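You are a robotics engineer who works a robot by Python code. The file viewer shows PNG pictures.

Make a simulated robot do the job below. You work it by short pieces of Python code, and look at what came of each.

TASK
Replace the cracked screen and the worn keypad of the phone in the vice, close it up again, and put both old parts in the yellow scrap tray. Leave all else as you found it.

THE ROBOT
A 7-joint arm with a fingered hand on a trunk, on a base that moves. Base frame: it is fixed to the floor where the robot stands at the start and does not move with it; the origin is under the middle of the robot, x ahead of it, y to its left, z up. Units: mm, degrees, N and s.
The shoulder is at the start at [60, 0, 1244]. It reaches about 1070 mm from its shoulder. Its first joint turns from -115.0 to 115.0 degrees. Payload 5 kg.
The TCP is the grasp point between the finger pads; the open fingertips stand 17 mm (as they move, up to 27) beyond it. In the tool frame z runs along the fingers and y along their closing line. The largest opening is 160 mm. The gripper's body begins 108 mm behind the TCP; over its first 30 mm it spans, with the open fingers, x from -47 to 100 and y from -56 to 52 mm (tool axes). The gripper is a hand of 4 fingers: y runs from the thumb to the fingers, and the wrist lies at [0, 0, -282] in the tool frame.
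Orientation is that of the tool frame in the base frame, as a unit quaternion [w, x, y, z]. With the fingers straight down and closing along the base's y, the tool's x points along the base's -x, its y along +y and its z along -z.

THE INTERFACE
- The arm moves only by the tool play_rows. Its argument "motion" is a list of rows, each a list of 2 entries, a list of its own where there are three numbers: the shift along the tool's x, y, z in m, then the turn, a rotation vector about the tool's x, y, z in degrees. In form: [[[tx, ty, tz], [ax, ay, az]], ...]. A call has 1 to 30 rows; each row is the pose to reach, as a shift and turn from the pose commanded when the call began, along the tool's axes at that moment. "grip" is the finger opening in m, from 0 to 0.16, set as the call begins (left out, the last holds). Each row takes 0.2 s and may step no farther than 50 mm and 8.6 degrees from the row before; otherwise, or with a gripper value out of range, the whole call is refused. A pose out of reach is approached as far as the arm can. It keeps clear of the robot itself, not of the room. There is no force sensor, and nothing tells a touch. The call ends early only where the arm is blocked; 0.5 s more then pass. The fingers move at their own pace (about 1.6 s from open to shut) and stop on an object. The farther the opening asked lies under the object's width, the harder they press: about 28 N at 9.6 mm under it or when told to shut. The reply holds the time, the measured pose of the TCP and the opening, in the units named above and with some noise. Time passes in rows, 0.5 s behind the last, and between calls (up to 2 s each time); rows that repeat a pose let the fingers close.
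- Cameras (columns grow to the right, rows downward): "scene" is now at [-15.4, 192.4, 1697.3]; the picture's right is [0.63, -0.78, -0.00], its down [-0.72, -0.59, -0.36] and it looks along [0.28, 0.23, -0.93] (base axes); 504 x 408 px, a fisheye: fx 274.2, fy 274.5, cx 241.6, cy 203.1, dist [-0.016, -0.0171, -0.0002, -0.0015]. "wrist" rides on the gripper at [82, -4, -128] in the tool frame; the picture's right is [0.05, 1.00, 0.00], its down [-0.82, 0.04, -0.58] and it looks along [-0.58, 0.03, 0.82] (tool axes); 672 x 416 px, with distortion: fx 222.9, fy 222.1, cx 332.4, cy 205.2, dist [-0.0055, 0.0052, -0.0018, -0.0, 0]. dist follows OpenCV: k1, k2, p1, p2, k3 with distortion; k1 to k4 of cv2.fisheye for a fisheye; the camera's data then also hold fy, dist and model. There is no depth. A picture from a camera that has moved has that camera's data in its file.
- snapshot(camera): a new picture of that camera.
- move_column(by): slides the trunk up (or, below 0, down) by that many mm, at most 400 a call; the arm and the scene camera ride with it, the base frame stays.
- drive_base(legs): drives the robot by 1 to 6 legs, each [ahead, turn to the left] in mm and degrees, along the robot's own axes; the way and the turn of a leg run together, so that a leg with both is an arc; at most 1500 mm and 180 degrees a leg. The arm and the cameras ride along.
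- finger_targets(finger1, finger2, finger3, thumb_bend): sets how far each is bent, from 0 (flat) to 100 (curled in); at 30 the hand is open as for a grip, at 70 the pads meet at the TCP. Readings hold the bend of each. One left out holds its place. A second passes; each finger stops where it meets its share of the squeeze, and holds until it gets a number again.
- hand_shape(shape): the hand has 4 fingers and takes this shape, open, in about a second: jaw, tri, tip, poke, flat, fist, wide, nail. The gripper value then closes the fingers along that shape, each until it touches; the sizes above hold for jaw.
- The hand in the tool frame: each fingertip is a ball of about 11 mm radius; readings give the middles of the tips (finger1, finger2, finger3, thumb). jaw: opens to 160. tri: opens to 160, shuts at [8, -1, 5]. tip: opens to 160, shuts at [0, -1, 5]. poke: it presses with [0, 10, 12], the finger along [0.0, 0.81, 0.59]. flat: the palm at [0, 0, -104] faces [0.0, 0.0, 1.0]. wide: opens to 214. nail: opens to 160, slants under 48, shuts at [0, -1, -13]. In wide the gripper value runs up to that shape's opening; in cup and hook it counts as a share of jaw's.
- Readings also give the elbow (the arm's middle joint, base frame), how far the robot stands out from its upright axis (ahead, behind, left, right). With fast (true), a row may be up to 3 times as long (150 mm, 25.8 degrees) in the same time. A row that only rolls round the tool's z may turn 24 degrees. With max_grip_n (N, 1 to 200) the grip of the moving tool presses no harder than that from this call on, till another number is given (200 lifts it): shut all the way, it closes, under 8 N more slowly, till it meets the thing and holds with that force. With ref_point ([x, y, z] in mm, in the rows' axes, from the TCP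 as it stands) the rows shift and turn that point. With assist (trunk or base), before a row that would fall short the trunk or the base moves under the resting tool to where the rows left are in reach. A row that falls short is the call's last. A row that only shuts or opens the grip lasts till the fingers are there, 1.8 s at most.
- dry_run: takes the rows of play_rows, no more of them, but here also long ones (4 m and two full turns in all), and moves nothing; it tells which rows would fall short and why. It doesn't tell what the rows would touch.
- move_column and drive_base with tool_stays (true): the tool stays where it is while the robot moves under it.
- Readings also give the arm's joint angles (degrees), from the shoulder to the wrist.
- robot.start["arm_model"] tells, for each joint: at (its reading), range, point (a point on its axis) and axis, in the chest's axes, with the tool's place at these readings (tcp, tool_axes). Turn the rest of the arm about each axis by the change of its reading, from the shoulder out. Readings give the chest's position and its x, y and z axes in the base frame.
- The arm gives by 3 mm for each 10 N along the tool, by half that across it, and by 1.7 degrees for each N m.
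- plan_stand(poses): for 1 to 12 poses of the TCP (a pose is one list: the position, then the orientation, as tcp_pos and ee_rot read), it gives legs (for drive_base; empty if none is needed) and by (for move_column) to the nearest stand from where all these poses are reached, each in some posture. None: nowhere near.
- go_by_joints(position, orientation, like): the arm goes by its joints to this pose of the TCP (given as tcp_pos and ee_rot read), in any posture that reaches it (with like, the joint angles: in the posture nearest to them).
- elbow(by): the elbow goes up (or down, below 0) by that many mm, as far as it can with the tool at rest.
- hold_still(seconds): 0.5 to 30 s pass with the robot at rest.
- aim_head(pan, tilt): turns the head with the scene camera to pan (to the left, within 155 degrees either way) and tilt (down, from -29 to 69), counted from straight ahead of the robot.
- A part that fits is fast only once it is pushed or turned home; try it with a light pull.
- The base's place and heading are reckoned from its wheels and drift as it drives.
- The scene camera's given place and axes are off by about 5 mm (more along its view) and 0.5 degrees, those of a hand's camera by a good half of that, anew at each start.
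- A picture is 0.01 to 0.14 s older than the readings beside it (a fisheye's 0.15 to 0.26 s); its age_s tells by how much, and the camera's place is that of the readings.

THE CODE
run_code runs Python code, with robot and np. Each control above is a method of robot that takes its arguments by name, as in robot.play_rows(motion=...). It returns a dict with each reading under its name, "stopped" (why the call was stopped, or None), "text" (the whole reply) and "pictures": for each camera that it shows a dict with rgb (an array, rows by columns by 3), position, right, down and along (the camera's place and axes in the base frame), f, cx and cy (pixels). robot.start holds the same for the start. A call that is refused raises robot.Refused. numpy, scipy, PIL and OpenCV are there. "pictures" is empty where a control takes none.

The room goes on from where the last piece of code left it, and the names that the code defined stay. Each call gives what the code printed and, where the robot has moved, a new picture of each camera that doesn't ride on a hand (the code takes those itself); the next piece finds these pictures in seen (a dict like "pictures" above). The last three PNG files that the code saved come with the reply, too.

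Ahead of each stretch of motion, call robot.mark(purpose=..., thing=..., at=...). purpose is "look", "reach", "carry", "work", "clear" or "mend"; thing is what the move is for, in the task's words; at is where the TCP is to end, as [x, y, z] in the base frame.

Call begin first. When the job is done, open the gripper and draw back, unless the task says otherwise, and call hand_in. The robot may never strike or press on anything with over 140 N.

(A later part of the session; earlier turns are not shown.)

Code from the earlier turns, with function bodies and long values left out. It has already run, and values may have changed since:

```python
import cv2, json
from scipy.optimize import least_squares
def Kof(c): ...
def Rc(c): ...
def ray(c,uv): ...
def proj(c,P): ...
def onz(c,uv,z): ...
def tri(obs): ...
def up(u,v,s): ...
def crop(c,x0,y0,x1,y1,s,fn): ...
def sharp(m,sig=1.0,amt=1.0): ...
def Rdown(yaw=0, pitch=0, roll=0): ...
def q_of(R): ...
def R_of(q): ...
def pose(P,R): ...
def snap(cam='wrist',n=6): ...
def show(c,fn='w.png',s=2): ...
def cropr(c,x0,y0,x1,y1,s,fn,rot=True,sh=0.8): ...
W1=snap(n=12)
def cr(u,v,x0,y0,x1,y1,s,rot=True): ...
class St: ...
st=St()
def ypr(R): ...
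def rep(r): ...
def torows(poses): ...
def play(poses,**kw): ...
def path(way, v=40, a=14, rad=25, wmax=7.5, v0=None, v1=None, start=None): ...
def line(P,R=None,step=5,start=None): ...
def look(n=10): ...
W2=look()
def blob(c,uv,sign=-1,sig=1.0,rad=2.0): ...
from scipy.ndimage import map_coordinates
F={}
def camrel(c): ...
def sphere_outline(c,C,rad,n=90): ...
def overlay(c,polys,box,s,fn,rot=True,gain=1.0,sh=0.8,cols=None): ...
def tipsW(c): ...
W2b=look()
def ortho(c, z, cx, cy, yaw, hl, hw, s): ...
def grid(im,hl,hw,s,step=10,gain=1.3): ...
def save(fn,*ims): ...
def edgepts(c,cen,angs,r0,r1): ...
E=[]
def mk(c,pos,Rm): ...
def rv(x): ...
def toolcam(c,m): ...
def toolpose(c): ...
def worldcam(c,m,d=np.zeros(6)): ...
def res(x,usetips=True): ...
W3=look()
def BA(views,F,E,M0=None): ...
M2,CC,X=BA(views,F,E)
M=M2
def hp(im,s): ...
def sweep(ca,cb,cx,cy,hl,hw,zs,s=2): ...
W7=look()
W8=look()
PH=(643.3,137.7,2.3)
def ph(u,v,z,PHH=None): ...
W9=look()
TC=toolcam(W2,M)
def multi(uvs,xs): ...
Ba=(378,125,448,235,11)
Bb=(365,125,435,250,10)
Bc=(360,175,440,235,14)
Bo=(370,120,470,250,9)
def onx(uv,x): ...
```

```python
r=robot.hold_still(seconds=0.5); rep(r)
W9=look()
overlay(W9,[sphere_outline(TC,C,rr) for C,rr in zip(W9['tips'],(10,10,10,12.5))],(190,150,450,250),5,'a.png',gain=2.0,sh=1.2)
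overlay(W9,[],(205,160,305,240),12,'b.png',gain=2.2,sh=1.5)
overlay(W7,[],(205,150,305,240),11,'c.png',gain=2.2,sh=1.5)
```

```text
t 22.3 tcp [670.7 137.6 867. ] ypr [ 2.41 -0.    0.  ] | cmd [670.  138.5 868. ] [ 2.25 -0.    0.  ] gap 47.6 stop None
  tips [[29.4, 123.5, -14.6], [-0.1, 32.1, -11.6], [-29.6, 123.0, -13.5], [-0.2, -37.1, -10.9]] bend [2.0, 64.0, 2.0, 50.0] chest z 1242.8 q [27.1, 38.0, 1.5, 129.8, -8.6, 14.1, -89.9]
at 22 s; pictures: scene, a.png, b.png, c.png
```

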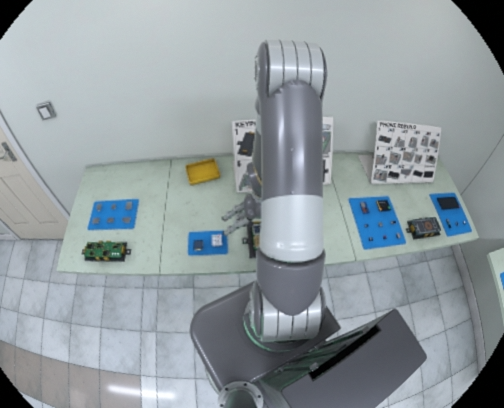

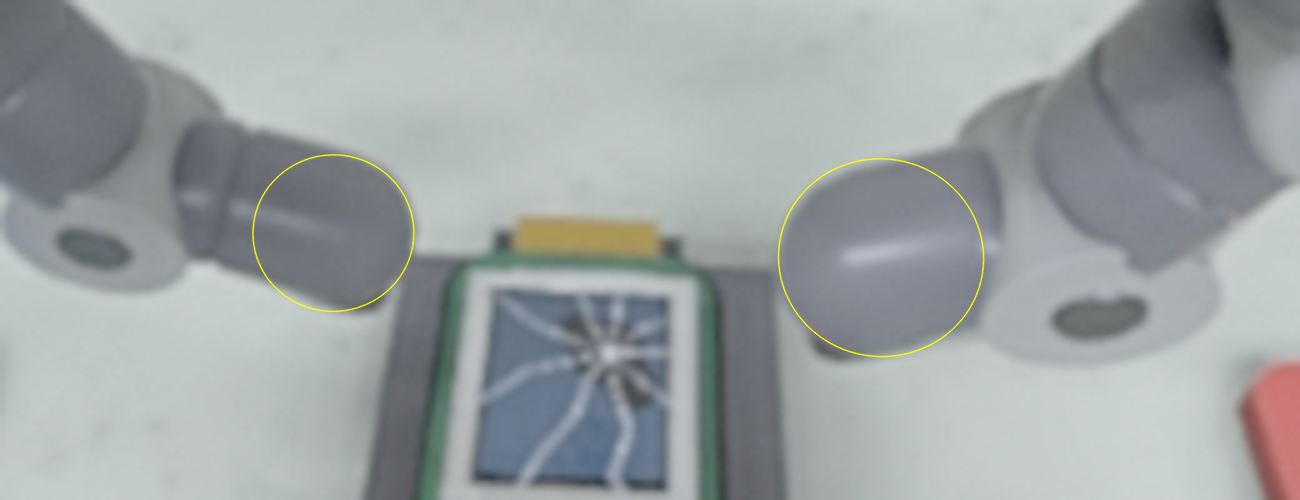

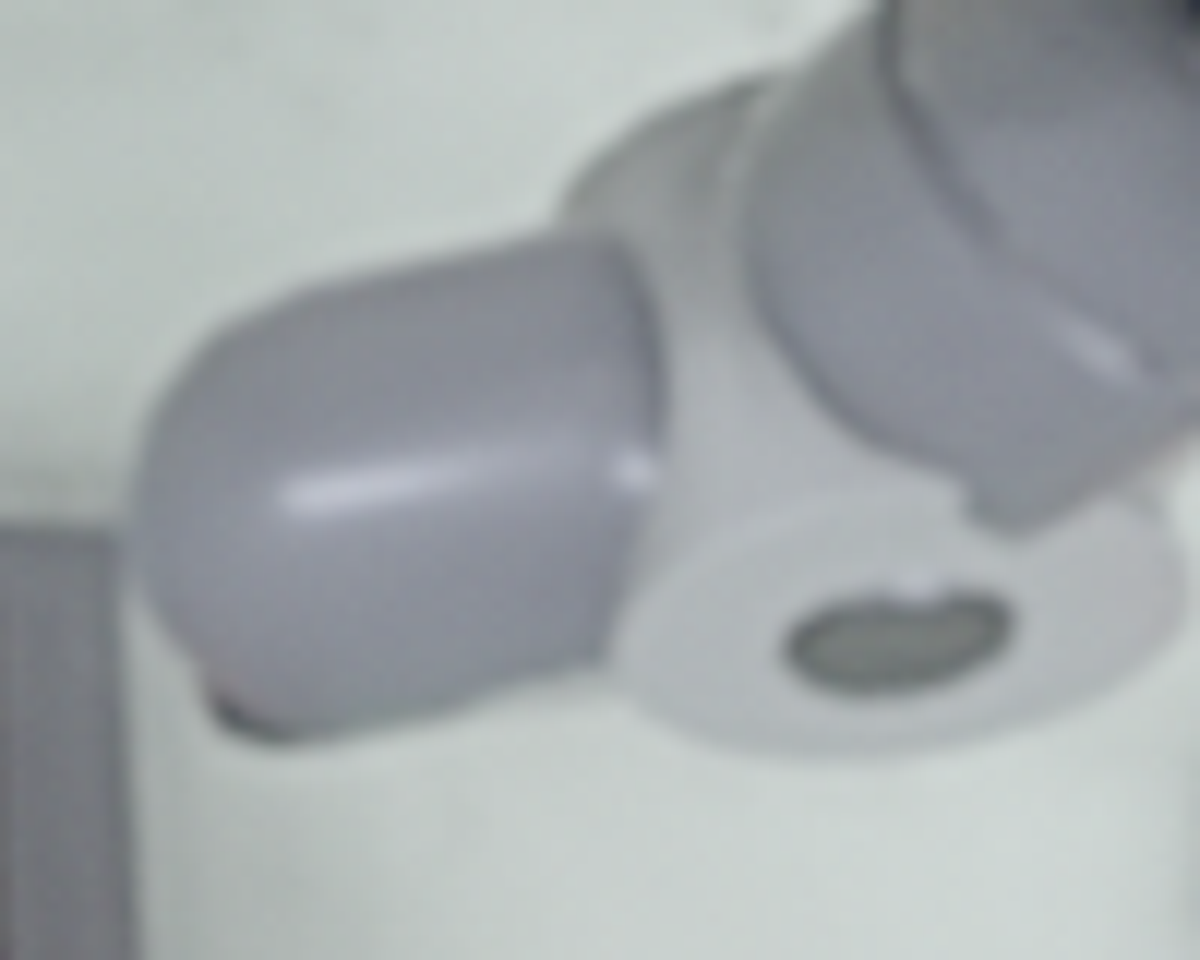

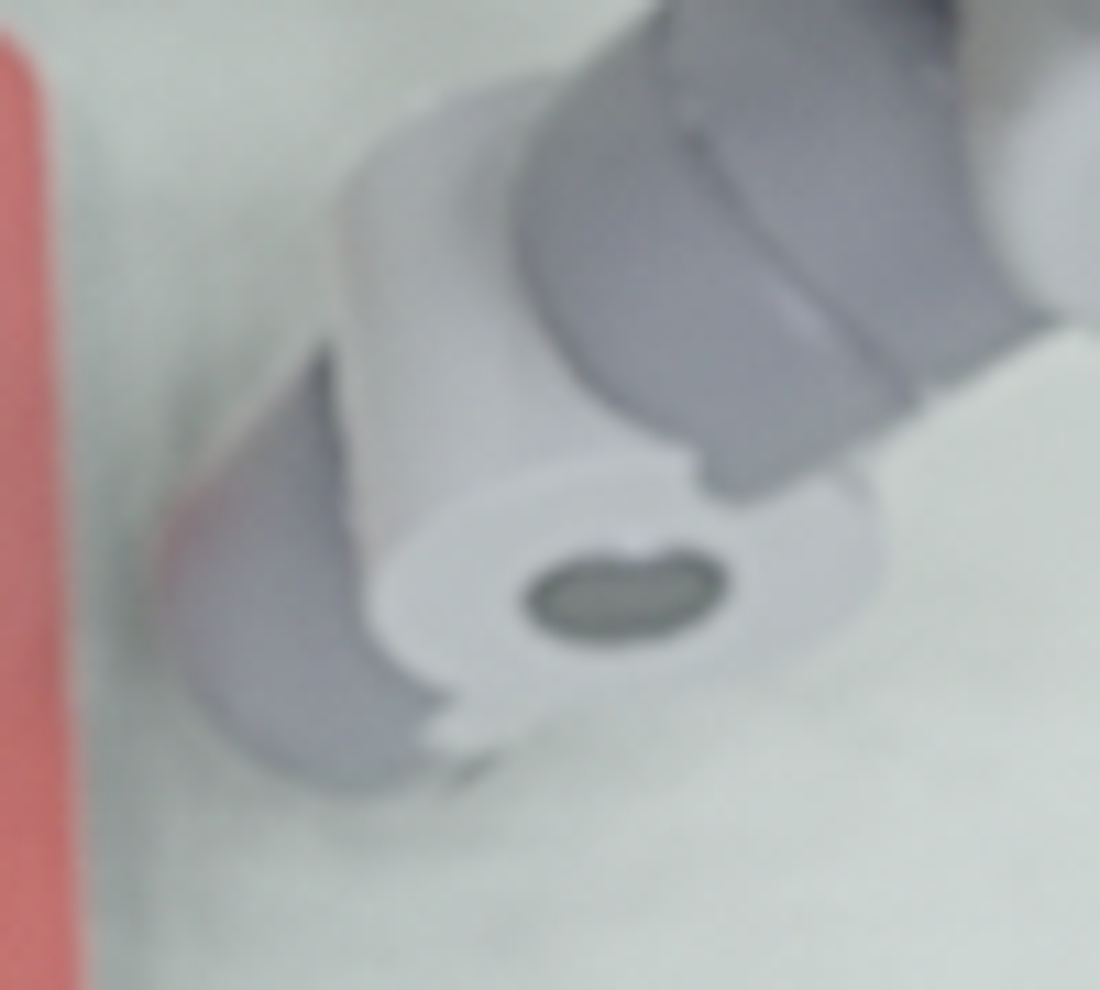

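```python
for x in (4,5,6,7,8):
    print(x,'finger',onx(cr(380,308,190,150,450,250,5),x),'thumb',onx(cr(222,725,205,160,305,240,12),x*1.2),'discs',onx(cr(94,248,190,150,450,250,5),13),onx(cr(900,642,205,160,305,240,12),16))
def addview(W,names):
    c=worldcam(W,M); 
    # coarse shift from the key crossings, then refine each
    for n in names:
        u=proj(c,X[n])[0]
        if n[0]=='k': u=blob(W,u,-1,rad=2.5)
        elif n=='crack': u=blob(W,u,1,rad=2.5)
        F[n].append((W,u)); print(n,np.round(u-proj(c,X[n])[0],1),end=' ')
    print()
KS=['k11','k12','k21','k22','k31','k32','k41','k42']
addview(W7,KS);addview(W8,KS+['crack']);addview(W9,KS+['crack'])
views=[W1,W2,W3,W7,W8,W9]
M,CC,X=BA(views,F,E); TC=toolcam(W2,M)
for n in KS+['crack','spk']: print(n,X[n])
C7,C8,C9=CC[3:6]
kc=np.mean([X[n] for n in KS],0); print(kc)
save('a.png',*[grid(ortho(c,839.3,*ph(25,0,0)[:2],2.3,32,26,10),32,26,10,step=5) for c in (C9,C8,C7)])
save('b.png',*[grid(ortho(c,835.3,*ph(-25,0,0)[:2],2.3,35,26,10),35,26,10,step=5) for c in (C9,C8,C7)])
```

```text
4 finger [ 4.   27.3  -0.06] thumb [  4.8  -31.8    5.39] discs [ 13.    53.95 -25.96] [ 16.   -56.05 -25.03]
5 finger [ 5.   26.89 -1.76] thumb [  6.   -31.35   3.23] discs [ 13.    53.95 -25.96] [ 16.   -56.05 -25.03]
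6 finger [ 6.   26.48 -3.46] thumb [  7.2  -30.9    1.08] discs [ 13.    53.95 -25.96] [ 16.   -56.05 -25.03]
7 finger [ 7.   26.06 -5.17] thumb [  8.4  -30.45  -1.08] discs [ 13.    53.95 -25.96] [ 16.   -56.05 -25.03]
8 finger [ 8.   25.65 -6.87] thumb [  9.6  -30.    -3.23] discs [ 13.    53.95 -25.96] [ 16.   -56.05 -25.03]
k11 [-0.4  0.3] k12 [-0.6  0.2] k21 [-0.8  0.3] k22 [-0.6  0.4] k31 [-0.8  0.4] k32 [-0.8  0.4] k41 [-1.2  0.5] k42 [-0.6  0.2] 
k11 [-0.7  0.2] k12 [-0.9  0.3] k21 [-0.7  0.2] k22 [-0.6  0.1] k31 [-0.7  0.5] k32 [-0.7  0.3] k41 [-0.7  0.4] k42 [-0.9  0.4] crack [-0.5  0.1] 
k11 [0.4 0.6] k12 [0.2 0.5] k21 [0.3 0.4] k22 [0.4 0.5] k31 [0.4 0.4] k32 [0.5 0.4] k41 [0.5 0.5] k42 [0.3 0.6] crack [0.1 0.3] 
cost 23.23962572586 m [-2.84 -0.31 -0.43 -0.07 -0.09  0.19] sd [0.58 0.69 0.68 0.17 0.19 0.15] rad [10.04 12.48]
[[ 0.25 -0.09  0.   -0.01 -0.03 -0.01]
 [ 0.05 -0.42 -0.77  0.01  0.03  0.02]
 [-0.01  0.52  0.7  -0.02 -0.02 -0.03]
 [-0.05 -0.09 -0.    0.    0.    0.01]
 [-0.13  0.32  0.17  0.01  0.   -0.  ]
 [-0.1  -0.2  -0.13 -0.   -0.    0.02]]
k11 [632.4  142.54 842.15]
k12 [633.03 131.86 842.08]
k21 [624.46 142.37 842.11]
k22 [624.88 131.49 841.98]
k31 [616.49 142.06 842.15]
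k32 [616.9  131.13 842.05]
k41 [608.37 141.63 842.03]
k42 [608.64 130.97 842.21]
crack [677.34 133.84 838.88]
spk [694.35 139.5  841.06]
[620.65 136.76 842.1 ]
at 22 s; pictures: a.png, b.png
```

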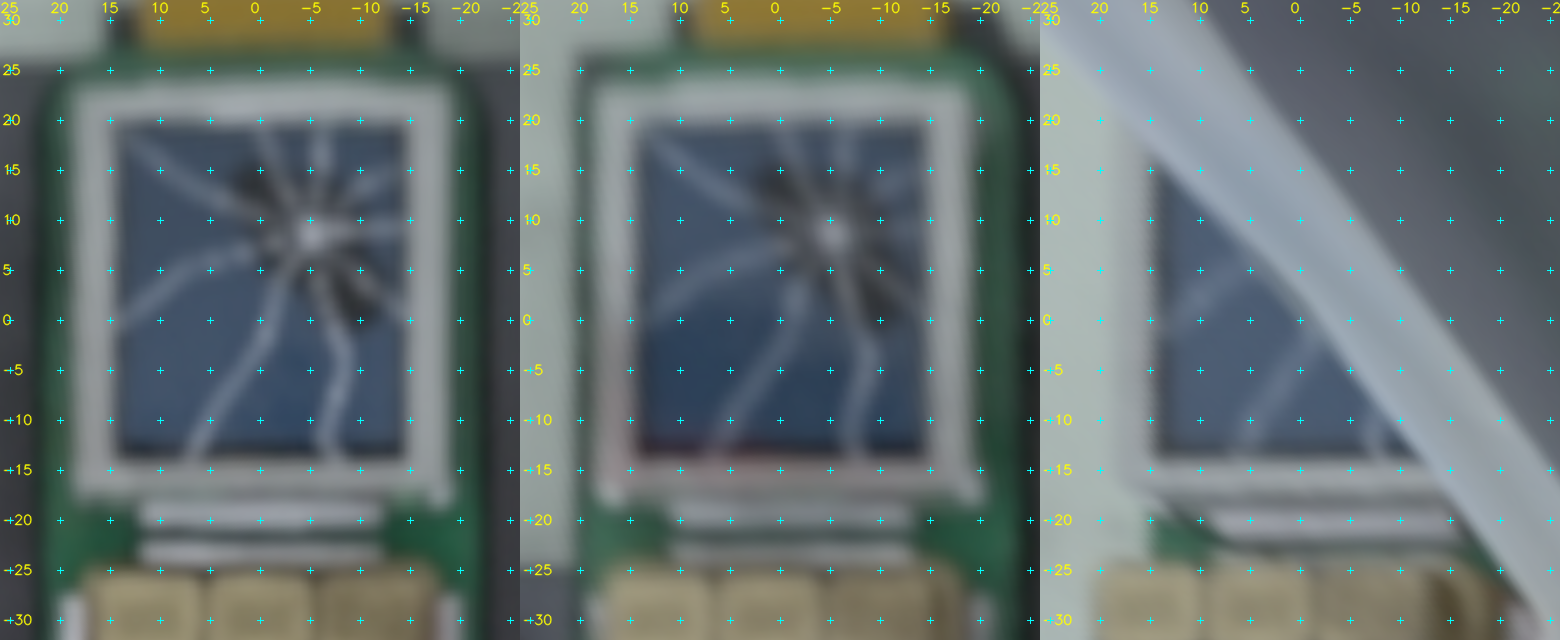

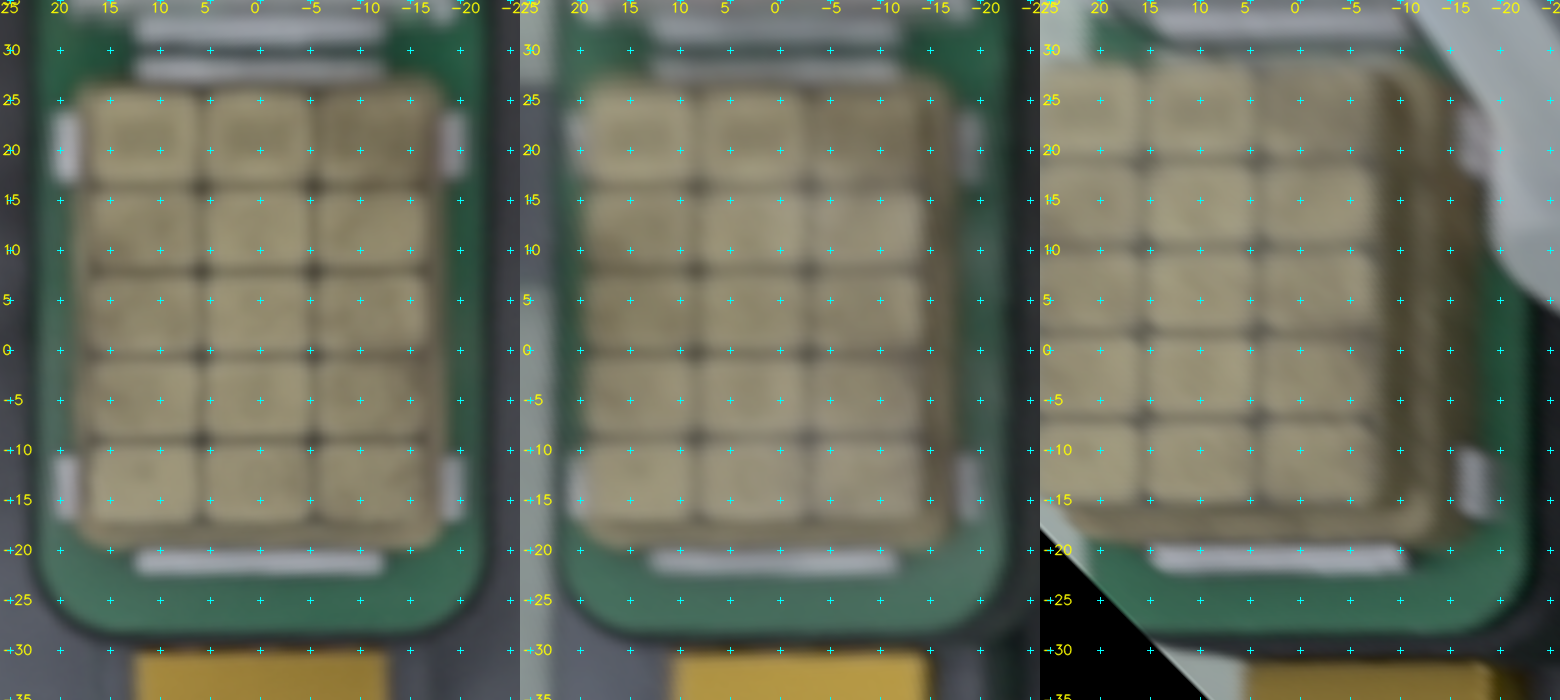

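```python
overlay(W8,[],(170,150,240,210),14,'a.png',gain=1.8,sh=1.5)
overlay(W3,[],(220,155,300,215),14,'b.png',gain=1.8,sh=1.5)
T2=(190,150,290,230,11);T7=(205,150,305,240,11);T9=(205,160,305,240,12)
obsT=[(W2['tips'][3],cr(745,490,*T2),cr(635,660,*T2)),(W7['tips'][3],cr(627,597,*T7),cr(468,775,*T7)),(W9['tips'][3],cr(900,642,*T9),cr(238,724,*T9))]
def fres(x):
    xd,L,w,n,d=x[:5]; out=[]
    for i,(C,ud,un) in enumerate(obsT):
        a=x[5+i]; dd=np.array([0,np.sin(a),np.cos(a)]); nn=np.array([0,-np.cos(a),np.sin(a)]); C=np.array([0,C[1],C[2]])+np.r_[0,x[8+2*i:10+2*i]]
        out+=[(proj(TC,C-L*dd+[xd,0,0])[0]-ud)/0.3,(proj(TC,C+d*dd+n*nn+[w,0,0])[0]-un)/0.6,x[8+2*i:10+2*i]/0.5]
    return np.concatenate(out)
s=least_squares(fres,[16,25,6,11,11,0.2,0.3,1,0,0,0,0,0,0]); sd=np.sqrt(np.diag(np.linalg.inv(s.jac.T@s.jac)))
print(s.cost,s.x[:5],sd[:5],np.degrees(s.x[5:8]),s.x[8:])
a=s.x[7];print('thumb nail',W9['tips'][3]+s.x[4]*np.array([0,np.sin(a),np.cos(a)])+s.x[3]*np.array([0,-np.cos(a),np.sin(a)]))
```

```text
0.7880079082944031 [13.16 23.28  4.98 13.41 10.57] [0.42 0.48 0.67 1.11 0.8 ] [ 7.34 18.3  66.59] [ 0.06  0.12 -0.25  0.04  0.01 -0.22]
thumb nail [ -0.2  -32.73   5.61]
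at 22 s; pictures: a.png, b.png
```

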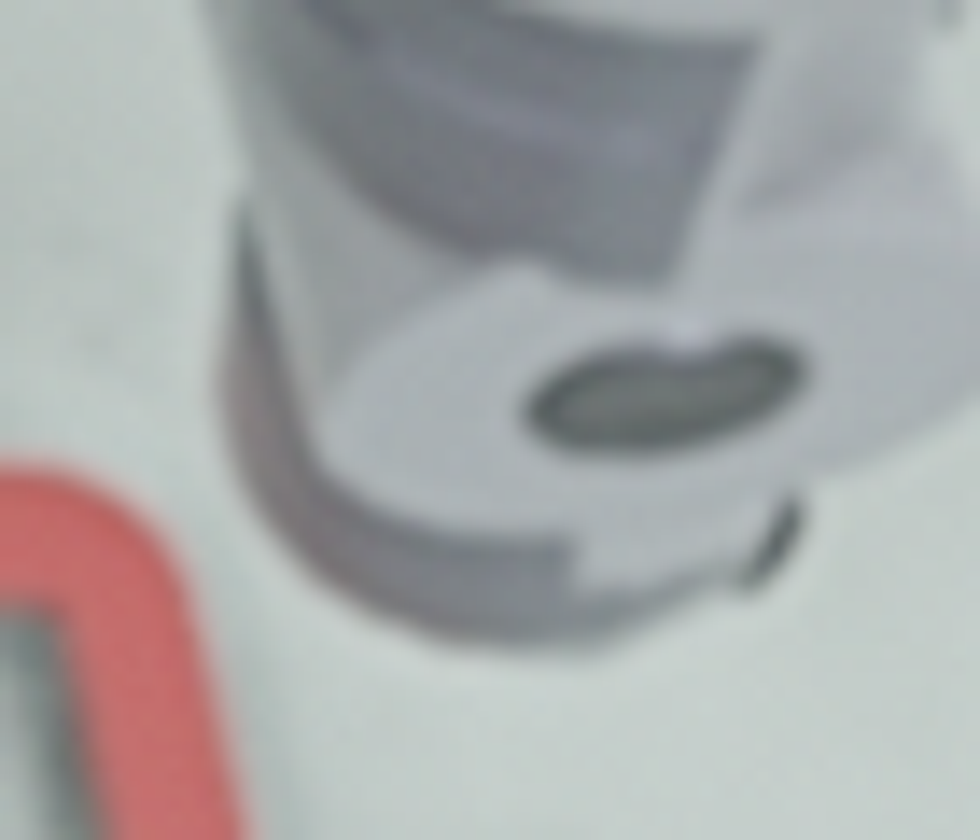

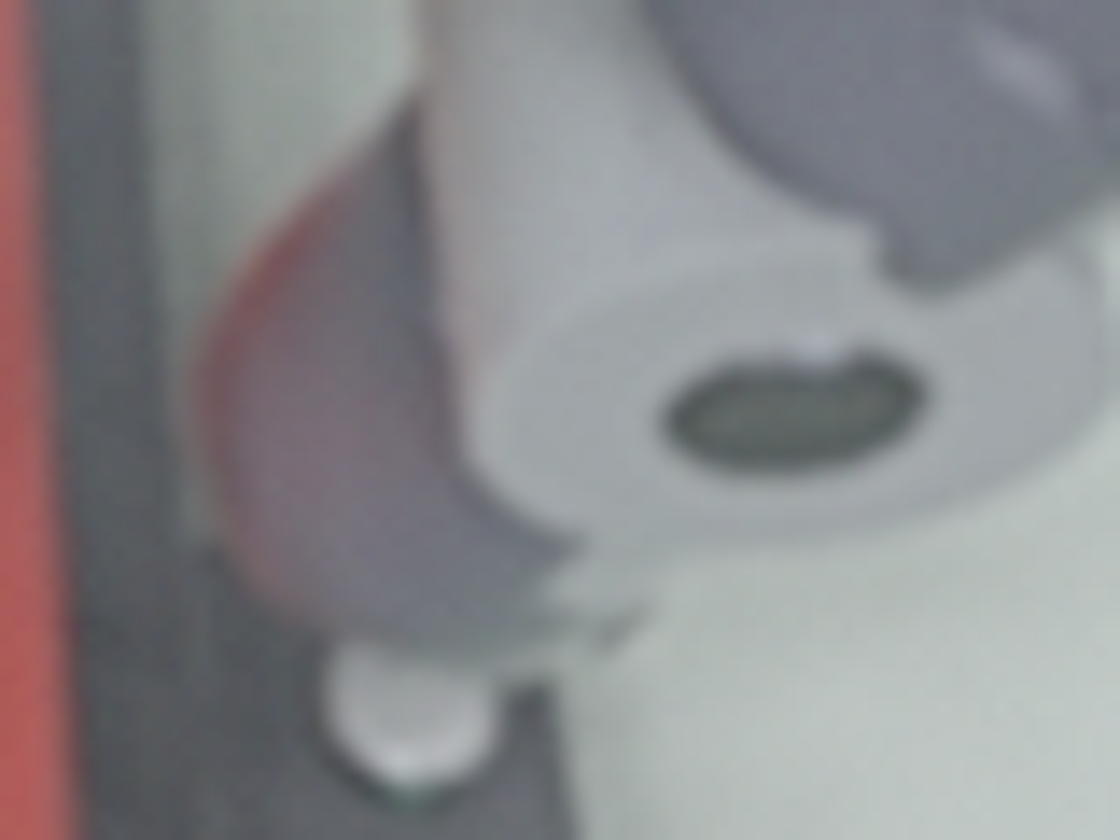

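```python
def pnp(W,obs,sp=0.8,sr=0.12,px=0.25):
    Pw=np.array([o[0] for o in obs]);U=np.array([o[1] for o in obs])
    f=lambda d: np.r_[d[:3]/sp,d[3:]/sr,((proj(worldcam(W,M,d),Pw)-U)/px).ravel()]
    s=least_squares(f,np.zeros(6),loss='soft_l1',f_scale=2); return s.x,np.sqrt(np.mean(f(s.x)[6:]**2))*px
def setpose(W,d):
    W['cam']=worldcam(W,M,d); P,R=toolpose(W); W['P']=P+d[:3]; W['R']=rv(d[3:])@R
    print('true tcp',W['P'],ypr(W['R']),'minus cmd',W['P']-W['cmd'][0],ypr(W['R'])-ypr(W['cmd'][1]))
def loc_keys(W,names):
    c=worldcam(W,M); obs=[(X[n],blob(W,proj(c,X[n])[0],-1 if n[0]=='k' else 1,rad=2.5)) for n in names]
    d,e=pnp(W,obs); print('rms',round(e,2)); setpose(W,d)
def toph(P):
    a=np.radians(PH[2]); d=np.array(P,float)-[PH[0],PH[1],0]; return np.stack([d[...,0]*np.cos(a)+d[...,1]*np.sin(a),-d[...,0]*np.sin(a)+d[...,1]*np.cos(a),d[...,2]],-1)
def nails(tips):
    a=np.radians(66); 
    f=tips[1]+np.array([0,10.6*np.cos(a)-8.7*np.sin(a),10.6*np.sin(a)+8.7*np.cos(a)]); t=tips[3]+np.array([0,-13.2*np.cos(a)+10.8*np.sin(a),13.2*np.sin(a)+10.8*np.cos(a)])
    f[0]=t[0]=0; return f,t
def nailrep(W):
    f,t=nails(W['tips']); print('nails tool',f,t,'phone',toph(W['P']+W['R']@f),toph(W['P']+W['R']@t))
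loc_keys(W9,KS+['crack']); nailrep(W9)
NP=np.array([0,-1.8,3.2]); RP=Rdown(2.15,0,-6)
tgt=ph(28.3,0,844)-RP@NP-(W9['P']-st.P)
print(tgt)
robot.mark(purpose='reach',thing='metal frame over the screen',at=list(tgt))
r=play(path([(tgt,RP)],v=7,a=3,wmax=3),grip=0.026)
WA=look(); loc_keys(WA,KS+['crack']); nailrep(WA)
def ovn(W,fn,box=(260,130,420,260),s=8,gain=1.5,extra=[]):
    f,t=nails(W['tips'])
    overlay(W,[proj(TC,[f+[4,0,0],f-[4,0,0]]),proj(TC,[t+[5,0,0],t-[5,0,0]])]+extra,box,s,fn,gain=gain)
ovn(WA,'a.png')
```

```text
rms 0.07
true tcp [671.14 137.25 866.92] [ 2.38  0.03 -0.09] minus cmd [ 1.14 -1.25 -1.08] [ 0.13  0.03 -0.09]
nails tool [ 0.   28.46  1.62] [  0.   -32.6    5.55] phone [ 27.76  26.89 865.25] [ 27.85 -34.18 861.42]
[670.36 142.21 848.07]
t 23.8 tcp [672.1 141.9 847.7] ypr [ 2.41 -0.01 -6.08] | cmd [670.36 142.21 848.07] [ 2.15 -0.   -6.  ] gap 26.3 stop None
  tips [[30.5, 123.4, -13.0], [-0.7, 23.2, -12.3], [-30.1, 124.9, -14.8], [-0.2, -26.2, -14.2]] bend [2.0, 69.0, 2.0, 53.0] chest z 1242.8 q [13.6, 41.6, -7.6, 128.8, -8.8, 12.2, -82.1]
rms 0.09
true tcp [670.58 141.5  847.98] [ 2.29 -0.04 -6.04] minus cmd [ 0.21 -0.72 -0.09] [ 0.14 -0.04 -0.04]
nails tool [ 0.   19.56  0.92] [  0.   -21.7    2.25] phone [ 27.41  22.06 845.01] [ 27.4  -19.12 848.03]
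at 24 s; pictures: scene, a.png
```

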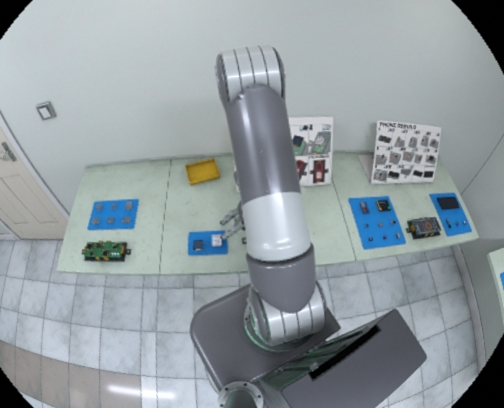

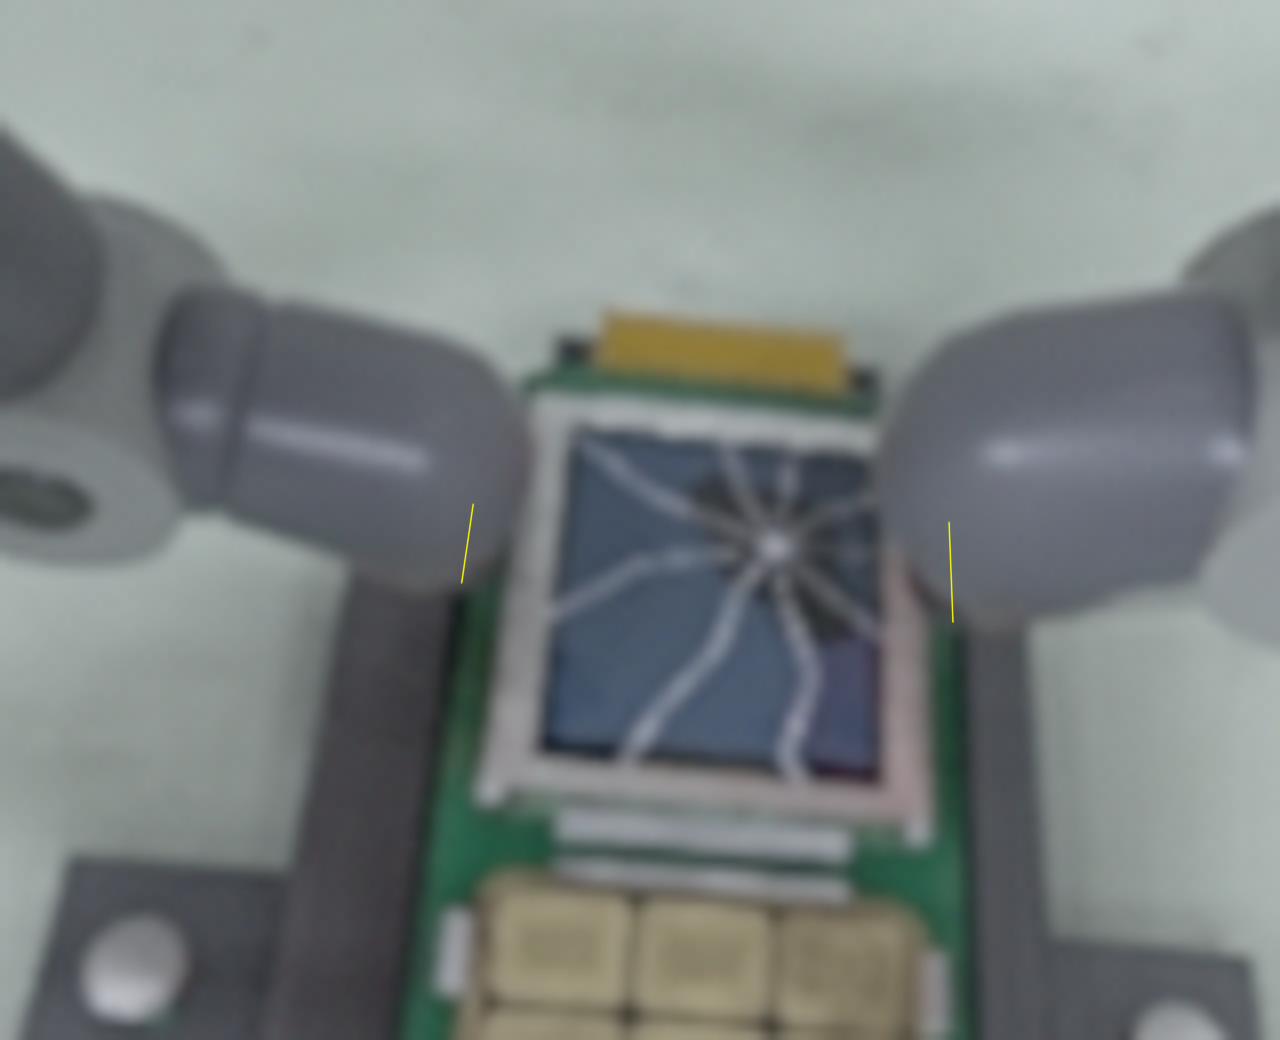

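```python
def fit_tips(W,verbose=True,af=(140,190,95,135),at=(-10,95)):
    out=W['tips'].copy(); im=W['rgb'].astype(float); 
    for i,rad,angs in ((1,10.05,np.arange(85,200,6)),(3,12.5,np.arange(-15,100,6))):
        C=out[i].copy(); C[0]=0
        for it in range(2):
            o=sphere_outline(TC,C,rad,360); cen=proj(TC,C)[0]; an=np.degrees(np.arctan2(*(o-cen).T[::-1])); pts=[]
            for a in angs:
                j=np.abs((an-a+180)%360-180).argmin(); n=(o[j]-cen)/np.linalg.norm(o[j]-cen); t=np.arange(-3,3,0.1); q=o[j]+np.outer(t,n)
                z=np.stack([map_coordinates(im[...,k],[q[:,1],q[:,0]],order=1) for k in range(3)],1)
                g=np.convolve(np.linalg.norm(np.gradient(z,axis=0),axis=1),np.ones(11)/11,'same'); k=g[5:-5].argmax()+5
                if g[k]>0.8: pts.append(q[k])
            dd=ray(TC,pts)
            f=lambda x: np.r_[(np.linalg.norm(np.cross(dd,np.r_[0,x]-TC['position']),axis=1)-rad)/0.2,(x-W['tips'][i][1:])/1.5]
            s=least_squares(f,C[1:],loss='cauchy'); C[1:]=s.x
        out[i]=C
    if verbose: print('tips read',W['tips'][1],W['tips'][3],'fit',out[1],out[3])
    return out
WA2=look(); print(np.abs(WA2['rgb'].astype(float)-WA['rgb'])[170:230,260:420].mean())
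loc_keys(WA2,KS+['crack'])
for W in (W9,WA,WA2): t=fit_tips(W); print(nails(t))
WA2['tips']=t; nailrep(WA2)
overlay(WA2,[sphere_outline(TC,t[i],rr) for i,rr in ((1,10.05),(3,12.5))],(250,160,420,240),8,'a.png',gain=2,sh=1.2)
```

```text
0.3117013888888889
rms 0.09
true tcp [670.58 141.5  847.98] [ 2.29 -0.04 -6.04] minus cmd [ 0.21 -0.72 -0.09] [ 0.14 -0.04 -0.04]
tips read [ -0.1  32.1 -11.6] [ -0.2 -37.1 -10.9] fit [  0.    31.91 -12.26] [  0.   -37.33  -9.95]
(array([ 0.  , 28.27,  0.96]), array([  0.  , -32.83,   6.5 ]))
tips read [ -0.7  23.2 -12.3] [ -0.2 -26.2 -14.2] fit [  0.    22.85 -11.76] [  0.   -26.45 -13.32]
(array([ 0.  , 19.21,  1.47]), array([  0.  , -21.95,   3.14]))
tips read [ -0.7  23.2 -12.3] [ -0.2 -26.2 -14.2] fit [  0.    22.86 -11.72] [  0.   -26.45 -13.32]
(array([ 0.  , 19.22,  1.5 ]), array([  0.  , -21.95,   3.13]))
nails tool [ 0.   19.22  1.5 ] [  0.   -21.95   3.13] phone [ 27.41  21.66 844.46] [ 27.4  -19.46 847.18]
at 24 s; pictures: a.png
```

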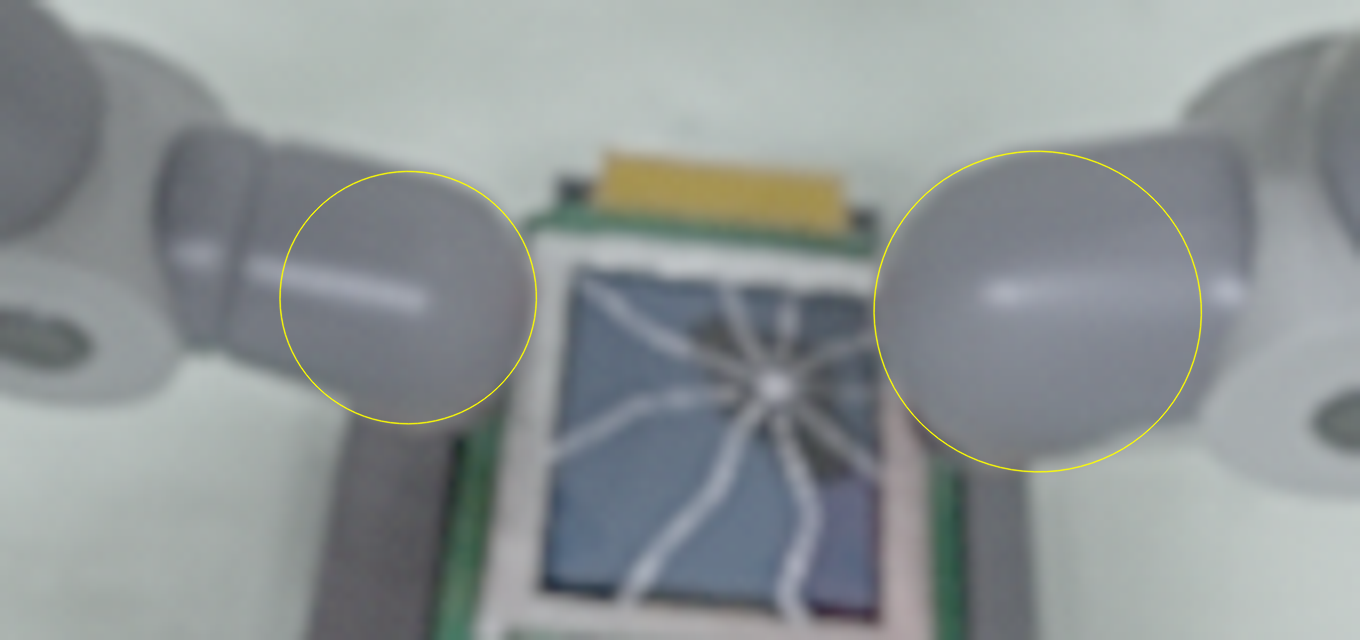

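```python
def disc(W,uv):
    # centroid of the dark disc near uv
    g=W['rgb'].astype(float); u,v=int(round(uv[0])),int(round(uv[1])); sub=g[v-9:v+10,u-14:u+15].mean(2)
    ring=np.median(sub); core=sub[7:12,11:18].mean(); m=(sub<0.5*(ring+core)).astype(np.uint8)
    n,lab=cv2.connectedComponents(m); k=lab==lab[10,14]; 
    hull=cv2.convexHull(np.argwhere(k)[:,::-1].astype(np.int32)); mo=cv2.moments(hull)
    return np.array([u-14+mo['m10']/mo['m00'],v-9+mo['m01']/mo['m00']])
def slants(W,tips):
    out=[]
    for i,xd,L,sg in ((1,10.7,26.3,1),(3,13.16,23.3,-1)):
        a=np.radians(70); D=np.array([xd,tips[i][1]+sg*L*np.sin(a),tips[i][2]-L*np.cos(a)])
        uv=disc(W,proj(TC,D)[0]); uv=disc(W,uv); D=onx(uv,xd); e=tips[i][1:]-D[1:]
        out.append((np.degrees(np.arctan2(abs(e[0]),e[1])),np.linalg.norm(e),D))
    return out
for W in (W9,WA2):
    t=fit_tips(W,False); print(slants(W,t))
overlay(WA2,[],(215,160,445,240),6,'a.png',gain=1.6,sh=1.2)
```

```text
[(np.float64(67.86533626745275), np.float64(26.161176478157), array([ 10.7 ,  56.14, -22.12])), (np.float64(63.6786550600986), np.float64(23.53387937660815), array([ 13.16, -58.42, -20.39]))]
[(np.float64(71.48294082907427), np.float64(26.289479414379123), array([ 10.7 ,  47.79, -20.07])), (np.float64(71.64951809843416), np.float64(23.82466116628468), array([ 13.16, -49.07, -20.86]))]
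at 24 s; pictures: a.png
```

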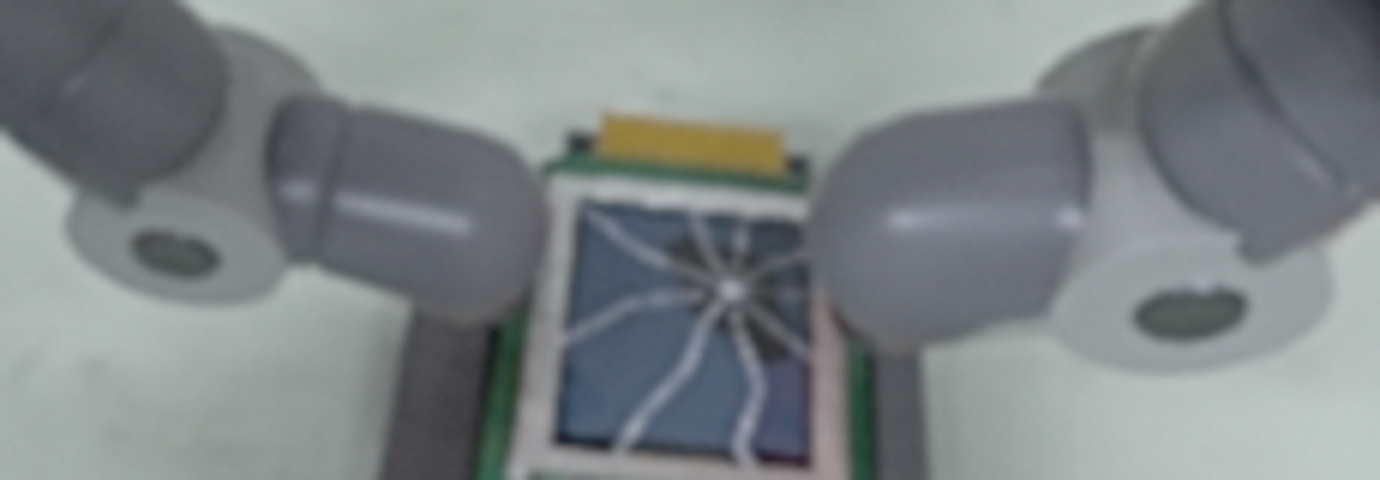

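```python
NG=dict(nf=10.6,df=9.2,nt=13.2,dt=10.8)
def nails2(W):
    tips=fit_tips(W,False); sl=slants(W,tips); af,at=np.radians([sl[0][0],sl[1][0]])
    f=tips[1]+np.array([0,NG['nf']*np.cos(af)-NG['df']*np.sin(af),NG['nf']*np.sin(af)+NG['df']*np.cos(af)])
    t=tips[3]+np.array([0,-NG['nt']*np.cos(at)+NG['dt']*np.sin(at),NG['nt']*np.sin(at)+NG['dt']*np.cos(at)])
    W['ft']=tips;W['nl']=(f,t)
    print('centres',tips[1],tips[3],'slant',round(sl[0][0],1),round(sl[1][0],1),'nails tool',f,t)
    if 'P' in W: print('   nails phone',toph(W['P']+W['R']@f),toph(W['P']+W['R']@t))
    return f,t
def ovn(W,fn,box=(260,130,420,260),s=8,gain=1.5,extra=[]):
    f,t=W['nl']
    overlay(W,[proj(TC,[f+[4,0,0],f-[4,0,0]]),proj(TC,[t+[5,0,0],t-[5,0,0]])]+extra,box,s,fn,gain=gain)
nails2(WA2)
NP=np.array([0,-1.5,2.0]); RP=Rdown(2.15,0,-1.5); ERR=np.array([0.4,-0.8,-0.4])
t1=ph(28.3,0,842)-RP@NP-ERR; t2=ph(28.3,0,833.3)-RP@NP-ERR
robot.mark(purpose='reach',thing='metal frame over the screen',at=list(t2))
ps=line(t1,RP,step=1.8); ps+=line(t2,RP,step=1.8,start=ps[-1])
r=play(ps,grip=0.0295)
WB=look(); loc_keys(WB,KS+['crack']); nails2(WB); ovn(WB,'a.png')
```

```text
centres [  0.    22.86 -11.72] [  0.   -26.45 -13.36] slant 71.5 71.6 nails tool [ 0.   17.5   1.25] [  0.   -20.36   2.57]
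   nails phone [ 27.41  19.97 844.9 ] [ 27.4  -17.82 847.57]
t 25.6 tcp [673.1 141.9 837.2] ypr [ 2.29  0.08 -1.83] | cmd [671.12 141.19 835.66] [ 2.15  0.   -1.5 ] gap 28.6 stop None
  tips [[29.5, 121.6, -13.7], [-0.7, 24.7, -11.5], [-30.0, 124.6, -15.8], [-0.7, -27.4, -14.1]] bend [2.0, 68.0, 2.0, 53.0] chest z 1244.3 q [22.9, 42.8, -1.3, 128.5, -8.5, 10.0, -85.6]
rms 0.09
true tcp [671.24 140.48 836.85] [ 2.22  0.13 -1.74] minus cmd [ 0.12 -0.71  1.19] [ 0.07  0.13 -0.24]
centres [  0.    24.56 -12.04] [  0.   -26.97 -13.46] slant 71.4 71.7 nails tool [ 0.   19.22  0.94] [  0.   -20.85   2.46]
   nails phone [ 28.06  20.84 835.33] [ 28.   -19.26 835.03]
at 26 s; pictures: scene, a.png
```

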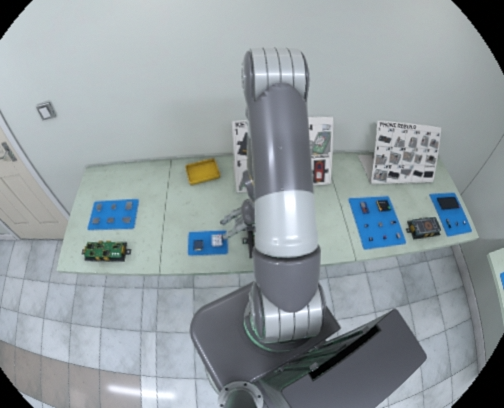

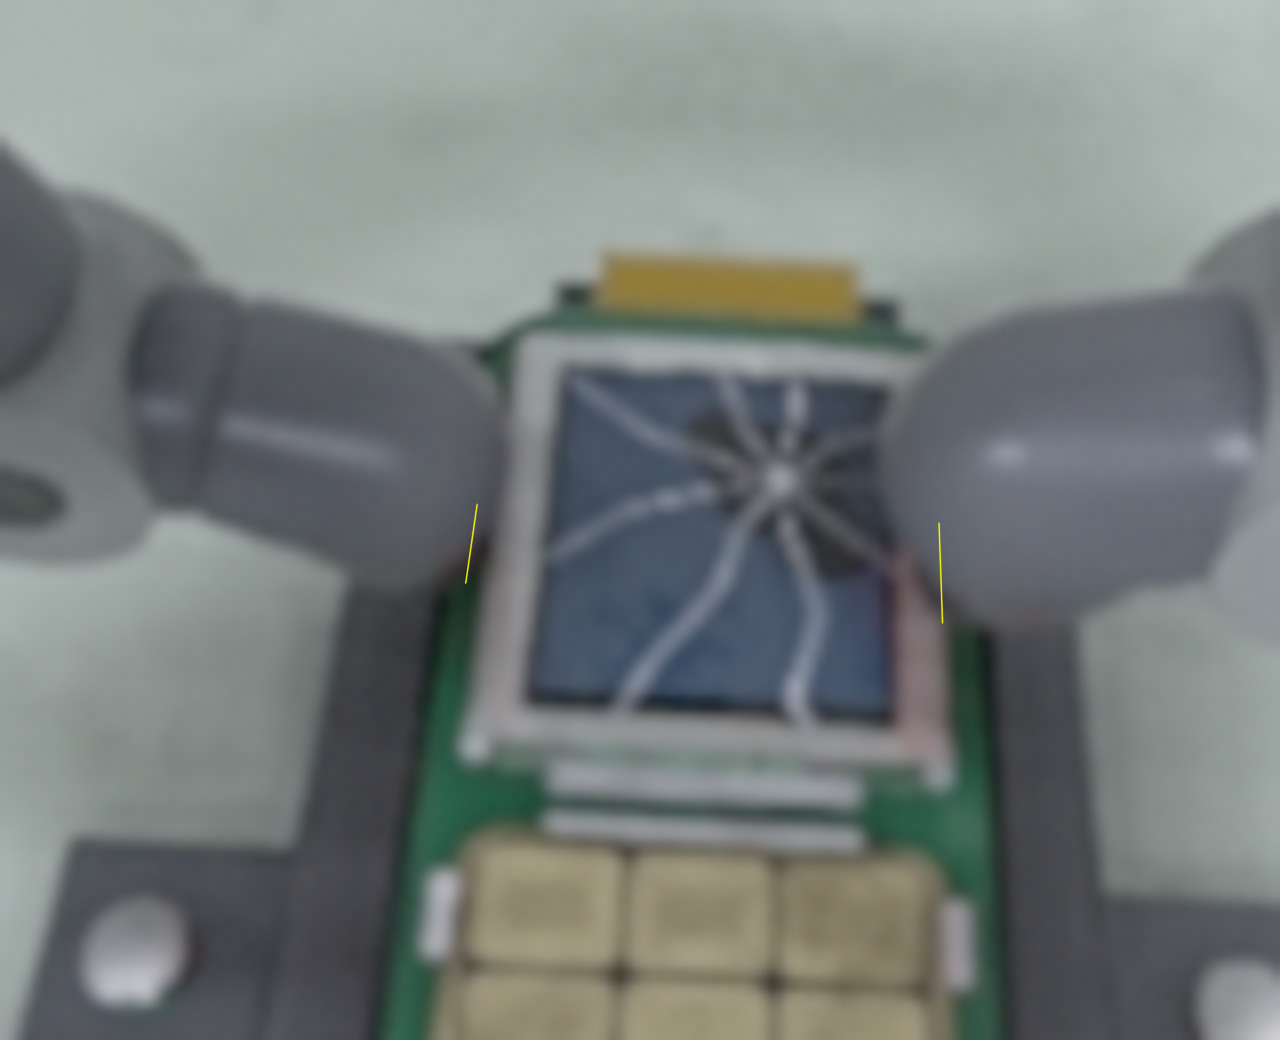

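```python
def deconv(c,sig=0.9,k=0.01):
    im=c['rgb'].astype(float); H,Wd=im.shape[:2]; fy=np.fft.fftfreq(H)[:,None];fx=np.fft.fftfreq(Wd)[None]
    G=np.exp(-2*np.pi**2*sig**2*(fx**2+fy**2)); d=dict(c)
    d['rgb']=np.clip(np.stack([np.fft.ifft2(np.fft.fft2(im[...,i])*G/(G*G+k)*(1+k)).real for i in range(3)],-1),0,255).astype(np.uint8); return d
overlay(deconv(W1),[],(300,210,365,285),15,'a.png',gain=1.3,sh=0)
overlay(deconv(WB),[],(290,150,380,220),13,'b.png',gain=1.2,sh=0)
overlay(deconv(W7),[],(535,205,605,270),16,'c.png',gain=1.2,sh=0)
```

```text
at 26 s; pictures: a.png, b.png, c.png
```

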